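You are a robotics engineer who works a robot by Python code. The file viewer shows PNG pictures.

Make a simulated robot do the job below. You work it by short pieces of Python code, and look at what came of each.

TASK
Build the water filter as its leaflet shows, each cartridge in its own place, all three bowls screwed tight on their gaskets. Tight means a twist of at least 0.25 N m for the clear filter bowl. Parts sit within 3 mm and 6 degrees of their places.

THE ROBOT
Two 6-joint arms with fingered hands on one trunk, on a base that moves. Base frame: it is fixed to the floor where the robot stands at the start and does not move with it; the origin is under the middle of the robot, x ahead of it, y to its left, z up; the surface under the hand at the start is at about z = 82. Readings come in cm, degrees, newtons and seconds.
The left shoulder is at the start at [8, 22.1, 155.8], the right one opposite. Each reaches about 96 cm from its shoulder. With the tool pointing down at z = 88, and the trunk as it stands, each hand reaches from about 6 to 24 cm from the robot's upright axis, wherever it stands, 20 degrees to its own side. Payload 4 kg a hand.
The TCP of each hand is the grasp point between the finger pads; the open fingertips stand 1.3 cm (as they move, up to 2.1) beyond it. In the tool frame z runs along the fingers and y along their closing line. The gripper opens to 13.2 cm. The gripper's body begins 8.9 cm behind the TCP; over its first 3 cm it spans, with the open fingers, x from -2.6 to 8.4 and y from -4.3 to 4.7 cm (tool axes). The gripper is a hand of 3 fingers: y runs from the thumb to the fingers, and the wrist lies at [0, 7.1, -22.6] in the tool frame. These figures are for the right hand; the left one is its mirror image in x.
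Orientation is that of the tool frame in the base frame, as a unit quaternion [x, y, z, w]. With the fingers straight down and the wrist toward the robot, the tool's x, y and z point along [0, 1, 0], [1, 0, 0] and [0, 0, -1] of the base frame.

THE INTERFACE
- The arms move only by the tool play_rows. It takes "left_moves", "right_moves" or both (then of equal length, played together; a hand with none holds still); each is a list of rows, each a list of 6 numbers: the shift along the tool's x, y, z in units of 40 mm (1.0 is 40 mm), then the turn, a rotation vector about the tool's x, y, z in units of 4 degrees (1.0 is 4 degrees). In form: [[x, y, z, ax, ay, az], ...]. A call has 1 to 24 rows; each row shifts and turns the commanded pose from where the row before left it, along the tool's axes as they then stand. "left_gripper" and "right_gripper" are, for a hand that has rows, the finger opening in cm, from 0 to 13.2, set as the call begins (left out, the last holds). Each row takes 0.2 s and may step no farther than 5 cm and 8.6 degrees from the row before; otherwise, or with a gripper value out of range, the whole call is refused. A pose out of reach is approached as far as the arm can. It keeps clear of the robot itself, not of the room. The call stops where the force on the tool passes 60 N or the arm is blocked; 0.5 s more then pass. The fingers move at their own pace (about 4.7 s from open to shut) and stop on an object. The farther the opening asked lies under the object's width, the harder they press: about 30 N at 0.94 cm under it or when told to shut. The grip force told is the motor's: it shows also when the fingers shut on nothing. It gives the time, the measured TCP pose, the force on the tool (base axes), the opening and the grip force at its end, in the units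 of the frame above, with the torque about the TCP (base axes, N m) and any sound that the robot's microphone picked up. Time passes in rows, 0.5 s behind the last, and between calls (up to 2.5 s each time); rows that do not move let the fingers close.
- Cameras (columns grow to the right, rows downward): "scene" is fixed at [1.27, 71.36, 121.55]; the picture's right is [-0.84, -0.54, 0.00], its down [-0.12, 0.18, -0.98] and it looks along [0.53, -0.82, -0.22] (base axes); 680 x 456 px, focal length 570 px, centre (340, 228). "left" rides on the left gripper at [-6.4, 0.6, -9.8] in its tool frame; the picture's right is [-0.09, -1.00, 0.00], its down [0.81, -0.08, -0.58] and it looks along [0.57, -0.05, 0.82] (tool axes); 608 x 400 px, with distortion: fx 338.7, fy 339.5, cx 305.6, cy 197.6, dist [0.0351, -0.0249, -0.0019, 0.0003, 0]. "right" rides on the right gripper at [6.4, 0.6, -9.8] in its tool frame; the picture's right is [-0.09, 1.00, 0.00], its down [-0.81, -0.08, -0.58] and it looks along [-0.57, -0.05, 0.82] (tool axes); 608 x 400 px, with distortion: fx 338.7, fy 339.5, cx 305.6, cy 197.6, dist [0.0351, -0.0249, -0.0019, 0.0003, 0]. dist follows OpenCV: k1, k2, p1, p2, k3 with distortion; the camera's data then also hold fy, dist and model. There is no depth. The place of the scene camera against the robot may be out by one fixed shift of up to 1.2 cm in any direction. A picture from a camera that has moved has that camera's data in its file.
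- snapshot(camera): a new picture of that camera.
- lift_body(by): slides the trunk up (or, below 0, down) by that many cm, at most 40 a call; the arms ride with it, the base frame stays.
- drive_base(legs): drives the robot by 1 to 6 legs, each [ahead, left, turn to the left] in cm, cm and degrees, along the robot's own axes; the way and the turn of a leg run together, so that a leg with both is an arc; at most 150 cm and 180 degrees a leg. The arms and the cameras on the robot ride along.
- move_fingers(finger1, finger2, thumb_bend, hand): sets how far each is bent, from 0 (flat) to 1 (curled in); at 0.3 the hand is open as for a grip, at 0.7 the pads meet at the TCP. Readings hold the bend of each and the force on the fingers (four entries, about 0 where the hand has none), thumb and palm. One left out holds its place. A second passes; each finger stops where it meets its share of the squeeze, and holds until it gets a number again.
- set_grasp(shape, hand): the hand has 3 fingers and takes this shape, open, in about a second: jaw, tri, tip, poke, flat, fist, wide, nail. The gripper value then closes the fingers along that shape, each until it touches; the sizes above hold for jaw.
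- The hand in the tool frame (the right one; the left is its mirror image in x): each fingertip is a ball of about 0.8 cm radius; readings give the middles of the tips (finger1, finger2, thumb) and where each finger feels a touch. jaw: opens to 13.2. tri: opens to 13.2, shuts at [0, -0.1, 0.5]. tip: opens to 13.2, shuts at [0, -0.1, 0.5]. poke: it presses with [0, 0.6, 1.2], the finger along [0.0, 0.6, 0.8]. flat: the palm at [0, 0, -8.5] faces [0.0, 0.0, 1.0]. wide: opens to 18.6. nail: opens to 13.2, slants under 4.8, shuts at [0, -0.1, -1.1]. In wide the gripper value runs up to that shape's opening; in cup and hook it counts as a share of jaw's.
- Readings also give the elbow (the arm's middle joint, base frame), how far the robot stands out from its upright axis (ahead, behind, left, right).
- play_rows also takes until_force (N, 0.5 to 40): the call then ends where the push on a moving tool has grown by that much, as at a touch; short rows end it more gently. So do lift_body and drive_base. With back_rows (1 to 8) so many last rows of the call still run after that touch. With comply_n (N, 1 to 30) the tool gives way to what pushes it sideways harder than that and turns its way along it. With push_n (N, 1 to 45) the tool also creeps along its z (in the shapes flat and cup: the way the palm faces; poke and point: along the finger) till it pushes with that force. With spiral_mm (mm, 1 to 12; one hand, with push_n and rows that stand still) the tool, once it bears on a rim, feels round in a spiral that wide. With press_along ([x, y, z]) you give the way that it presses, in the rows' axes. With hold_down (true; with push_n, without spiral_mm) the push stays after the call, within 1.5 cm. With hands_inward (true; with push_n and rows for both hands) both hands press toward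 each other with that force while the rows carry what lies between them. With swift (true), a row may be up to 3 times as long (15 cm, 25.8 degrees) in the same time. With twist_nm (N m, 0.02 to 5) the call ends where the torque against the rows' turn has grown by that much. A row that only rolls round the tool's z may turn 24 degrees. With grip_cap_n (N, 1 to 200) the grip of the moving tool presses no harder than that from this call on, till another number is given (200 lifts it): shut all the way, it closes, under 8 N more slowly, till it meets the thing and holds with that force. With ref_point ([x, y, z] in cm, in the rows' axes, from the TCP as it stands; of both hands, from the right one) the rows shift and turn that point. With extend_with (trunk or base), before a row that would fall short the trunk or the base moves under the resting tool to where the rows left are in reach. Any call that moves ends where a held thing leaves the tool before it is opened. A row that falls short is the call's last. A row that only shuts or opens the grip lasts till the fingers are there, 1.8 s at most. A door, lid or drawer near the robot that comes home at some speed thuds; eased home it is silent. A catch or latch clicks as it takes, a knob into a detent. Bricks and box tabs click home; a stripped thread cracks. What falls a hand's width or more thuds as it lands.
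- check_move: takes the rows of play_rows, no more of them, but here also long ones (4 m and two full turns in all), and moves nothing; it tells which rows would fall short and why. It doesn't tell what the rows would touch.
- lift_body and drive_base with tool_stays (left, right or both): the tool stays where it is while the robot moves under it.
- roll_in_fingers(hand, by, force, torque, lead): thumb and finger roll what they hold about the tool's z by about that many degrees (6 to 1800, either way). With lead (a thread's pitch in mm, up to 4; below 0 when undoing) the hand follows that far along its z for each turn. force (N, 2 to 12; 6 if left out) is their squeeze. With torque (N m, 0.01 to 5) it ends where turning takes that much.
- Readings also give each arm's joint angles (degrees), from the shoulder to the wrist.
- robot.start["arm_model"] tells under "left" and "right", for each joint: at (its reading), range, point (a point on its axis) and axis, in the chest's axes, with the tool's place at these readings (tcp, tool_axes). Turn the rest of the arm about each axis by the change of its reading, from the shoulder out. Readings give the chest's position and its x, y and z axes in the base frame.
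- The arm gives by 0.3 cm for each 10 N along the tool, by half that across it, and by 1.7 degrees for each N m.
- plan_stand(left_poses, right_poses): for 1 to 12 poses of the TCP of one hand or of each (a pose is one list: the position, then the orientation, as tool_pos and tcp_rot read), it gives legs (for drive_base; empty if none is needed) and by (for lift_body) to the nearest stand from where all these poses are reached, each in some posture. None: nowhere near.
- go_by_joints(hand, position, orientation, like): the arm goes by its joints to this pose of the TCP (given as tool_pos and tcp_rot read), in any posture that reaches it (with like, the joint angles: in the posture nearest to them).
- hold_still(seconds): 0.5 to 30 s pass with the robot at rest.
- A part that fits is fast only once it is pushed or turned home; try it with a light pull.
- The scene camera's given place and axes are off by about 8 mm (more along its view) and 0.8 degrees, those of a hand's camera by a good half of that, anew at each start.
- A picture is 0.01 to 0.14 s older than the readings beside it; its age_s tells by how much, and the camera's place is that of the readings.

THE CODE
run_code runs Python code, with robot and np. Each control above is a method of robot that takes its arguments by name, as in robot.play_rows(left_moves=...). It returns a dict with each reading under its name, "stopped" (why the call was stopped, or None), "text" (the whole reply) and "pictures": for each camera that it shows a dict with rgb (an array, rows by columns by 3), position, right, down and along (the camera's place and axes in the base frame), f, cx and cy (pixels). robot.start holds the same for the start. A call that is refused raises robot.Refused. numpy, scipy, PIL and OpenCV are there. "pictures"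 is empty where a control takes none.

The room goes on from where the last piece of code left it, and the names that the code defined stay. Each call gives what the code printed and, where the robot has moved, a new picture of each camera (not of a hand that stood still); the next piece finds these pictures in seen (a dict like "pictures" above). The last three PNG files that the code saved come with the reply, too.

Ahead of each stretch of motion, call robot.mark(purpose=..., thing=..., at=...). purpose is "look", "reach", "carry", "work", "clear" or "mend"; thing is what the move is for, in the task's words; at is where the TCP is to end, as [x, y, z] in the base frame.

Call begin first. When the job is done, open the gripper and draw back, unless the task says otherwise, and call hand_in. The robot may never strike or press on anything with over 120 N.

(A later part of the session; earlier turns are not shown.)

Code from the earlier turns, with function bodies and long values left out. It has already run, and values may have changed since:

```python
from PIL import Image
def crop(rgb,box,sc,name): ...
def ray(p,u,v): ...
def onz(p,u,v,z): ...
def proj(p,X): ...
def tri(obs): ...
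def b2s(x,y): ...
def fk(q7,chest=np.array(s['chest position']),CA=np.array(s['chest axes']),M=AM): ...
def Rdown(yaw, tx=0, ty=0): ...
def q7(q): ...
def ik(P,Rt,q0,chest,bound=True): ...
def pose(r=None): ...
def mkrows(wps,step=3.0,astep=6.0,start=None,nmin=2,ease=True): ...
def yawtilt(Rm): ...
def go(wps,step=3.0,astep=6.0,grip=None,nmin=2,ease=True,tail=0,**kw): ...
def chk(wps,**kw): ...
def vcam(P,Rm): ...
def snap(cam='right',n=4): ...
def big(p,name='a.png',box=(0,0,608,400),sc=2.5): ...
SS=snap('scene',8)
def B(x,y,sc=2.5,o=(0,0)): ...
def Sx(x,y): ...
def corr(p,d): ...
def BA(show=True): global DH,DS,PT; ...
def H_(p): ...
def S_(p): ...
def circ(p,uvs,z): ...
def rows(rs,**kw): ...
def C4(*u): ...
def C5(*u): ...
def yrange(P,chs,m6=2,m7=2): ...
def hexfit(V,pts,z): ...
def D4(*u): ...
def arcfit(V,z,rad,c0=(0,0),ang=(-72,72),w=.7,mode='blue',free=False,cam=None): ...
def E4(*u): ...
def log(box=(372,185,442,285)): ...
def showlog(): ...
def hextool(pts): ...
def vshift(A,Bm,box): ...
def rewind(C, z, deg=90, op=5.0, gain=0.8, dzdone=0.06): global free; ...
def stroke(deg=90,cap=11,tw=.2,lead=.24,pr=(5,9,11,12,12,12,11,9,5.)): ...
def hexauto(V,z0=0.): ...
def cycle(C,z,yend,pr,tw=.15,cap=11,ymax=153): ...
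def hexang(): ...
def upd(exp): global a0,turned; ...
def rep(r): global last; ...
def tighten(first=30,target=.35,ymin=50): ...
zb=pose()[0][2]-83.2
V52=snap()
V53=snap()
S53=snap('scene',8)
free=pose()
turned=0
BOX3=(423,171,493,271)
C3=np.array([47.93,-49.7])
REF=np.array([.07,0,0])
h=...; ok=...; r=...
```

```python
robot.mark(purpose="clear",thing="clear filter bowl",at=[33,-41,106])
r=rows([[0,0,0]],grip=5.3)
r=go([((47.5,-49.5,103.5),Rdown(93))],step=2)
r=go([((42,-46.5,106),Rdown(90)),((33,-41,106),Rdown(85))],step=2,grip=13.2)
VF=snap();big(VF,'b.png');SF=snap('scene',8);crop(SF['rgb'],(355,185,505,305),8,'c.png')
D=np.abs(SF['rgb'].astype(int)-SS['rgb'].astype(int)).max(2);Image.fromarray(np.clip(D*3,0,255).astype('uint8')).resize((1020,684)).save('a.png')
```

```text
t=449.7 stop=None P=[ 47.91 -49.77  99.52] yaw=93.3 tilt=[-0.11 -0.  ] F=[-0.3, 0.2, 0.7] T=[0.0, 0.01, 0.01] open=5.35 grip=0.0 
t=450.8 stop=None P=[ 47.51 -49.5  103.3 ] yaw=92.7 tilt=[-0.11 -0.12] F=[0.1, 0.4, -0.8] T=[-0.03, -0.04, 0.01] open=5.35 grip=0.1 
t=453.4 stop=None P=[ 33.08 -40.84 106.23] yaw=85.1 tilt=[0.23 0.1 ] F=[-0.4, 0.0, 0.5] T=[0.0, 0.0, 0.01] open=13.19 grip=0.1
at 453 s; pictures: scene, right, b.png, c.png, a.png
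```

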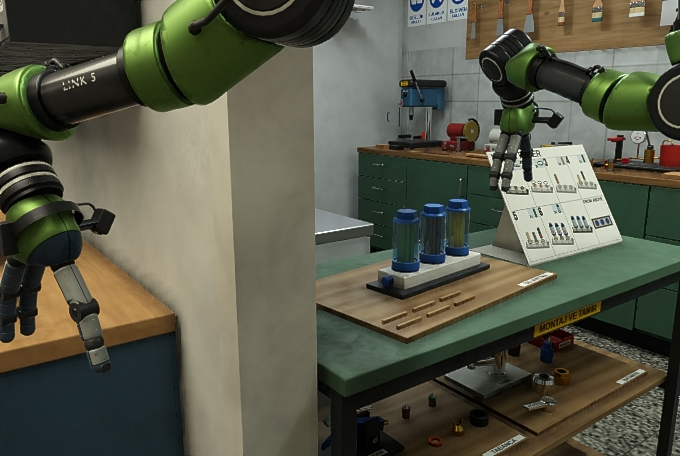

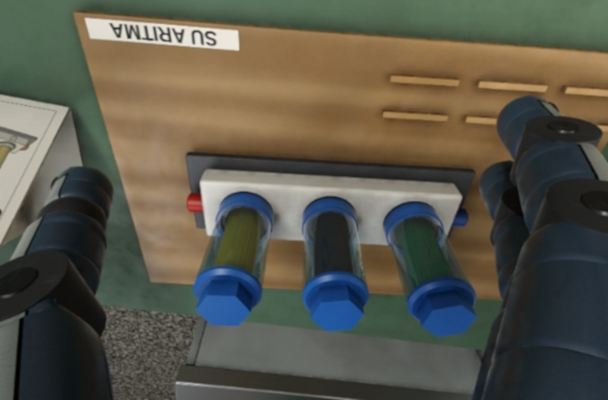

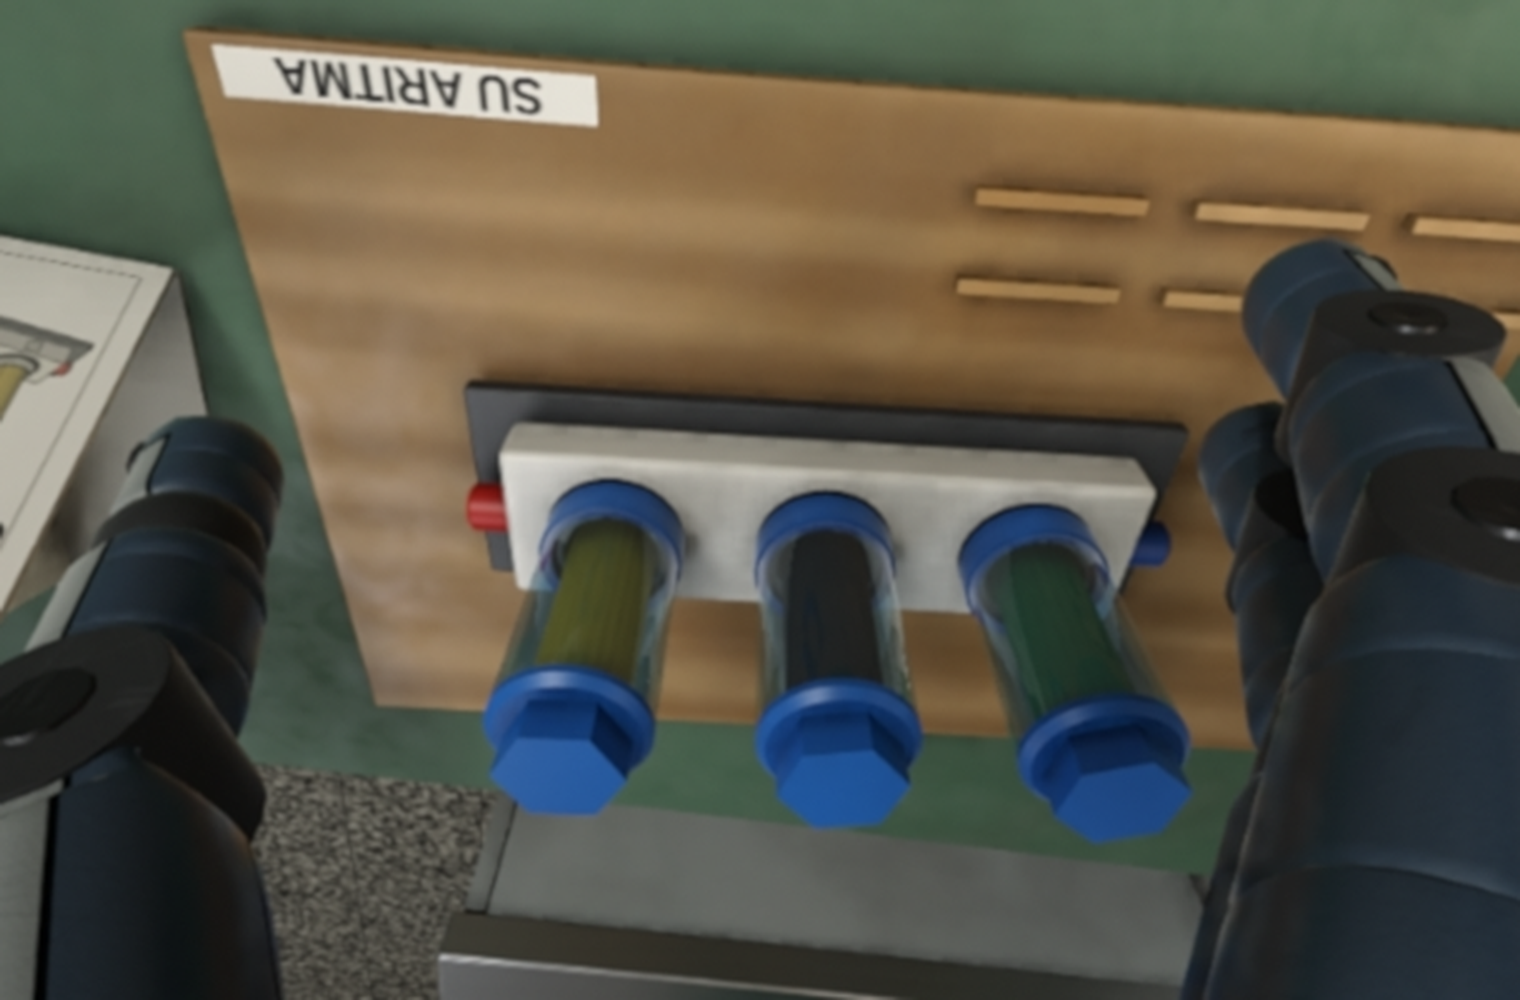

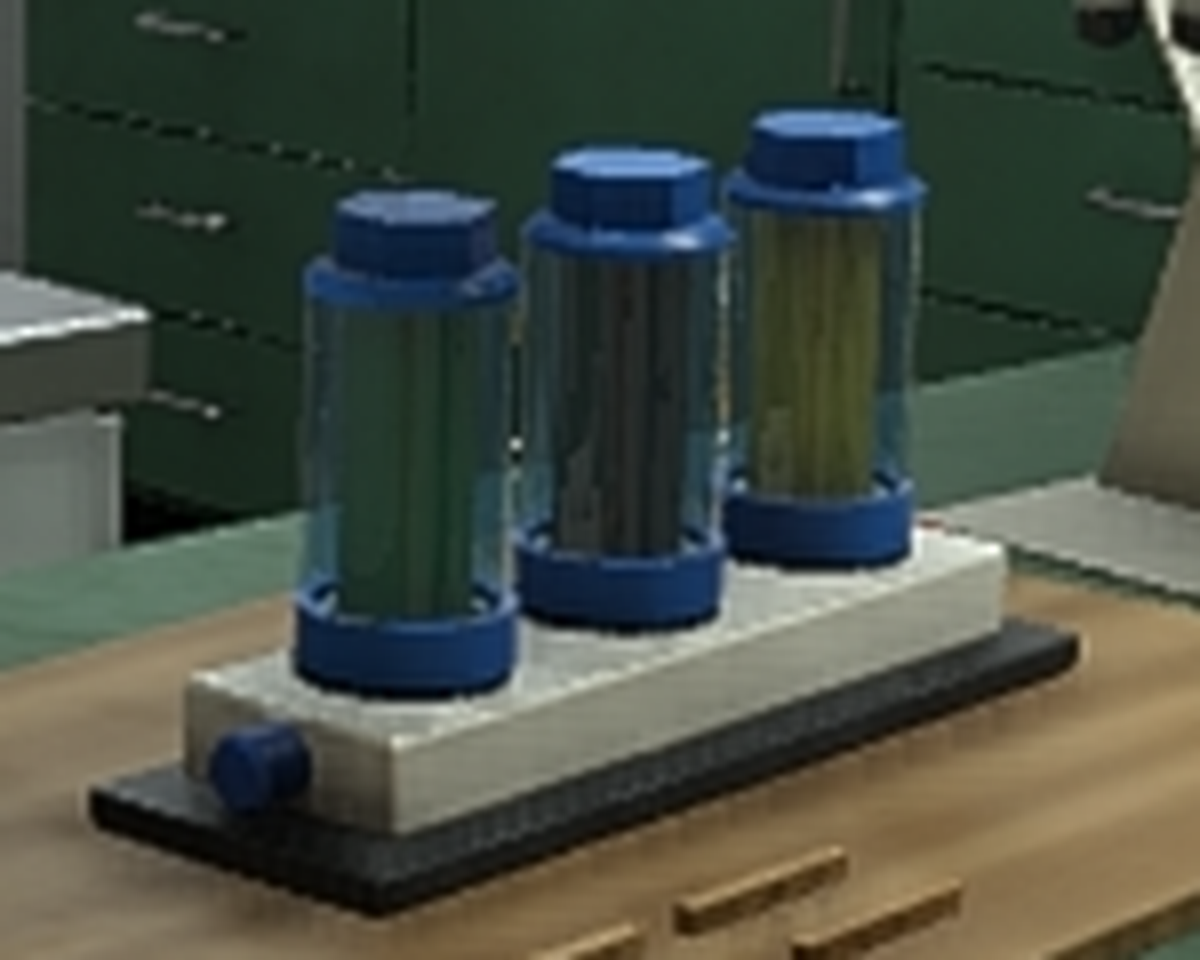

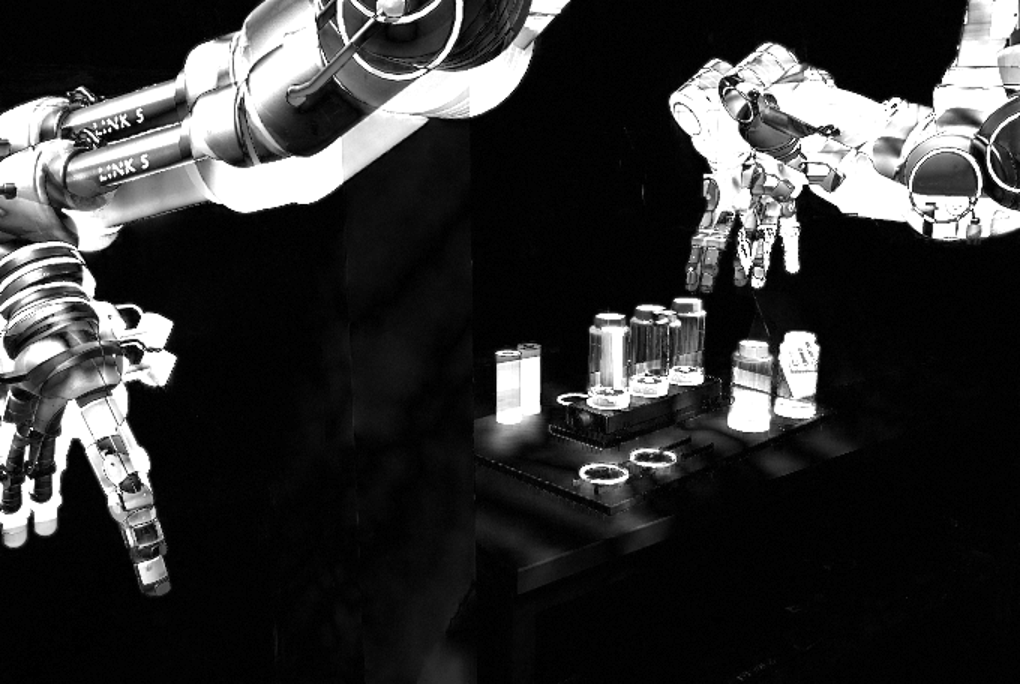

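Request:
hand_in()

```text
Handed in.
```

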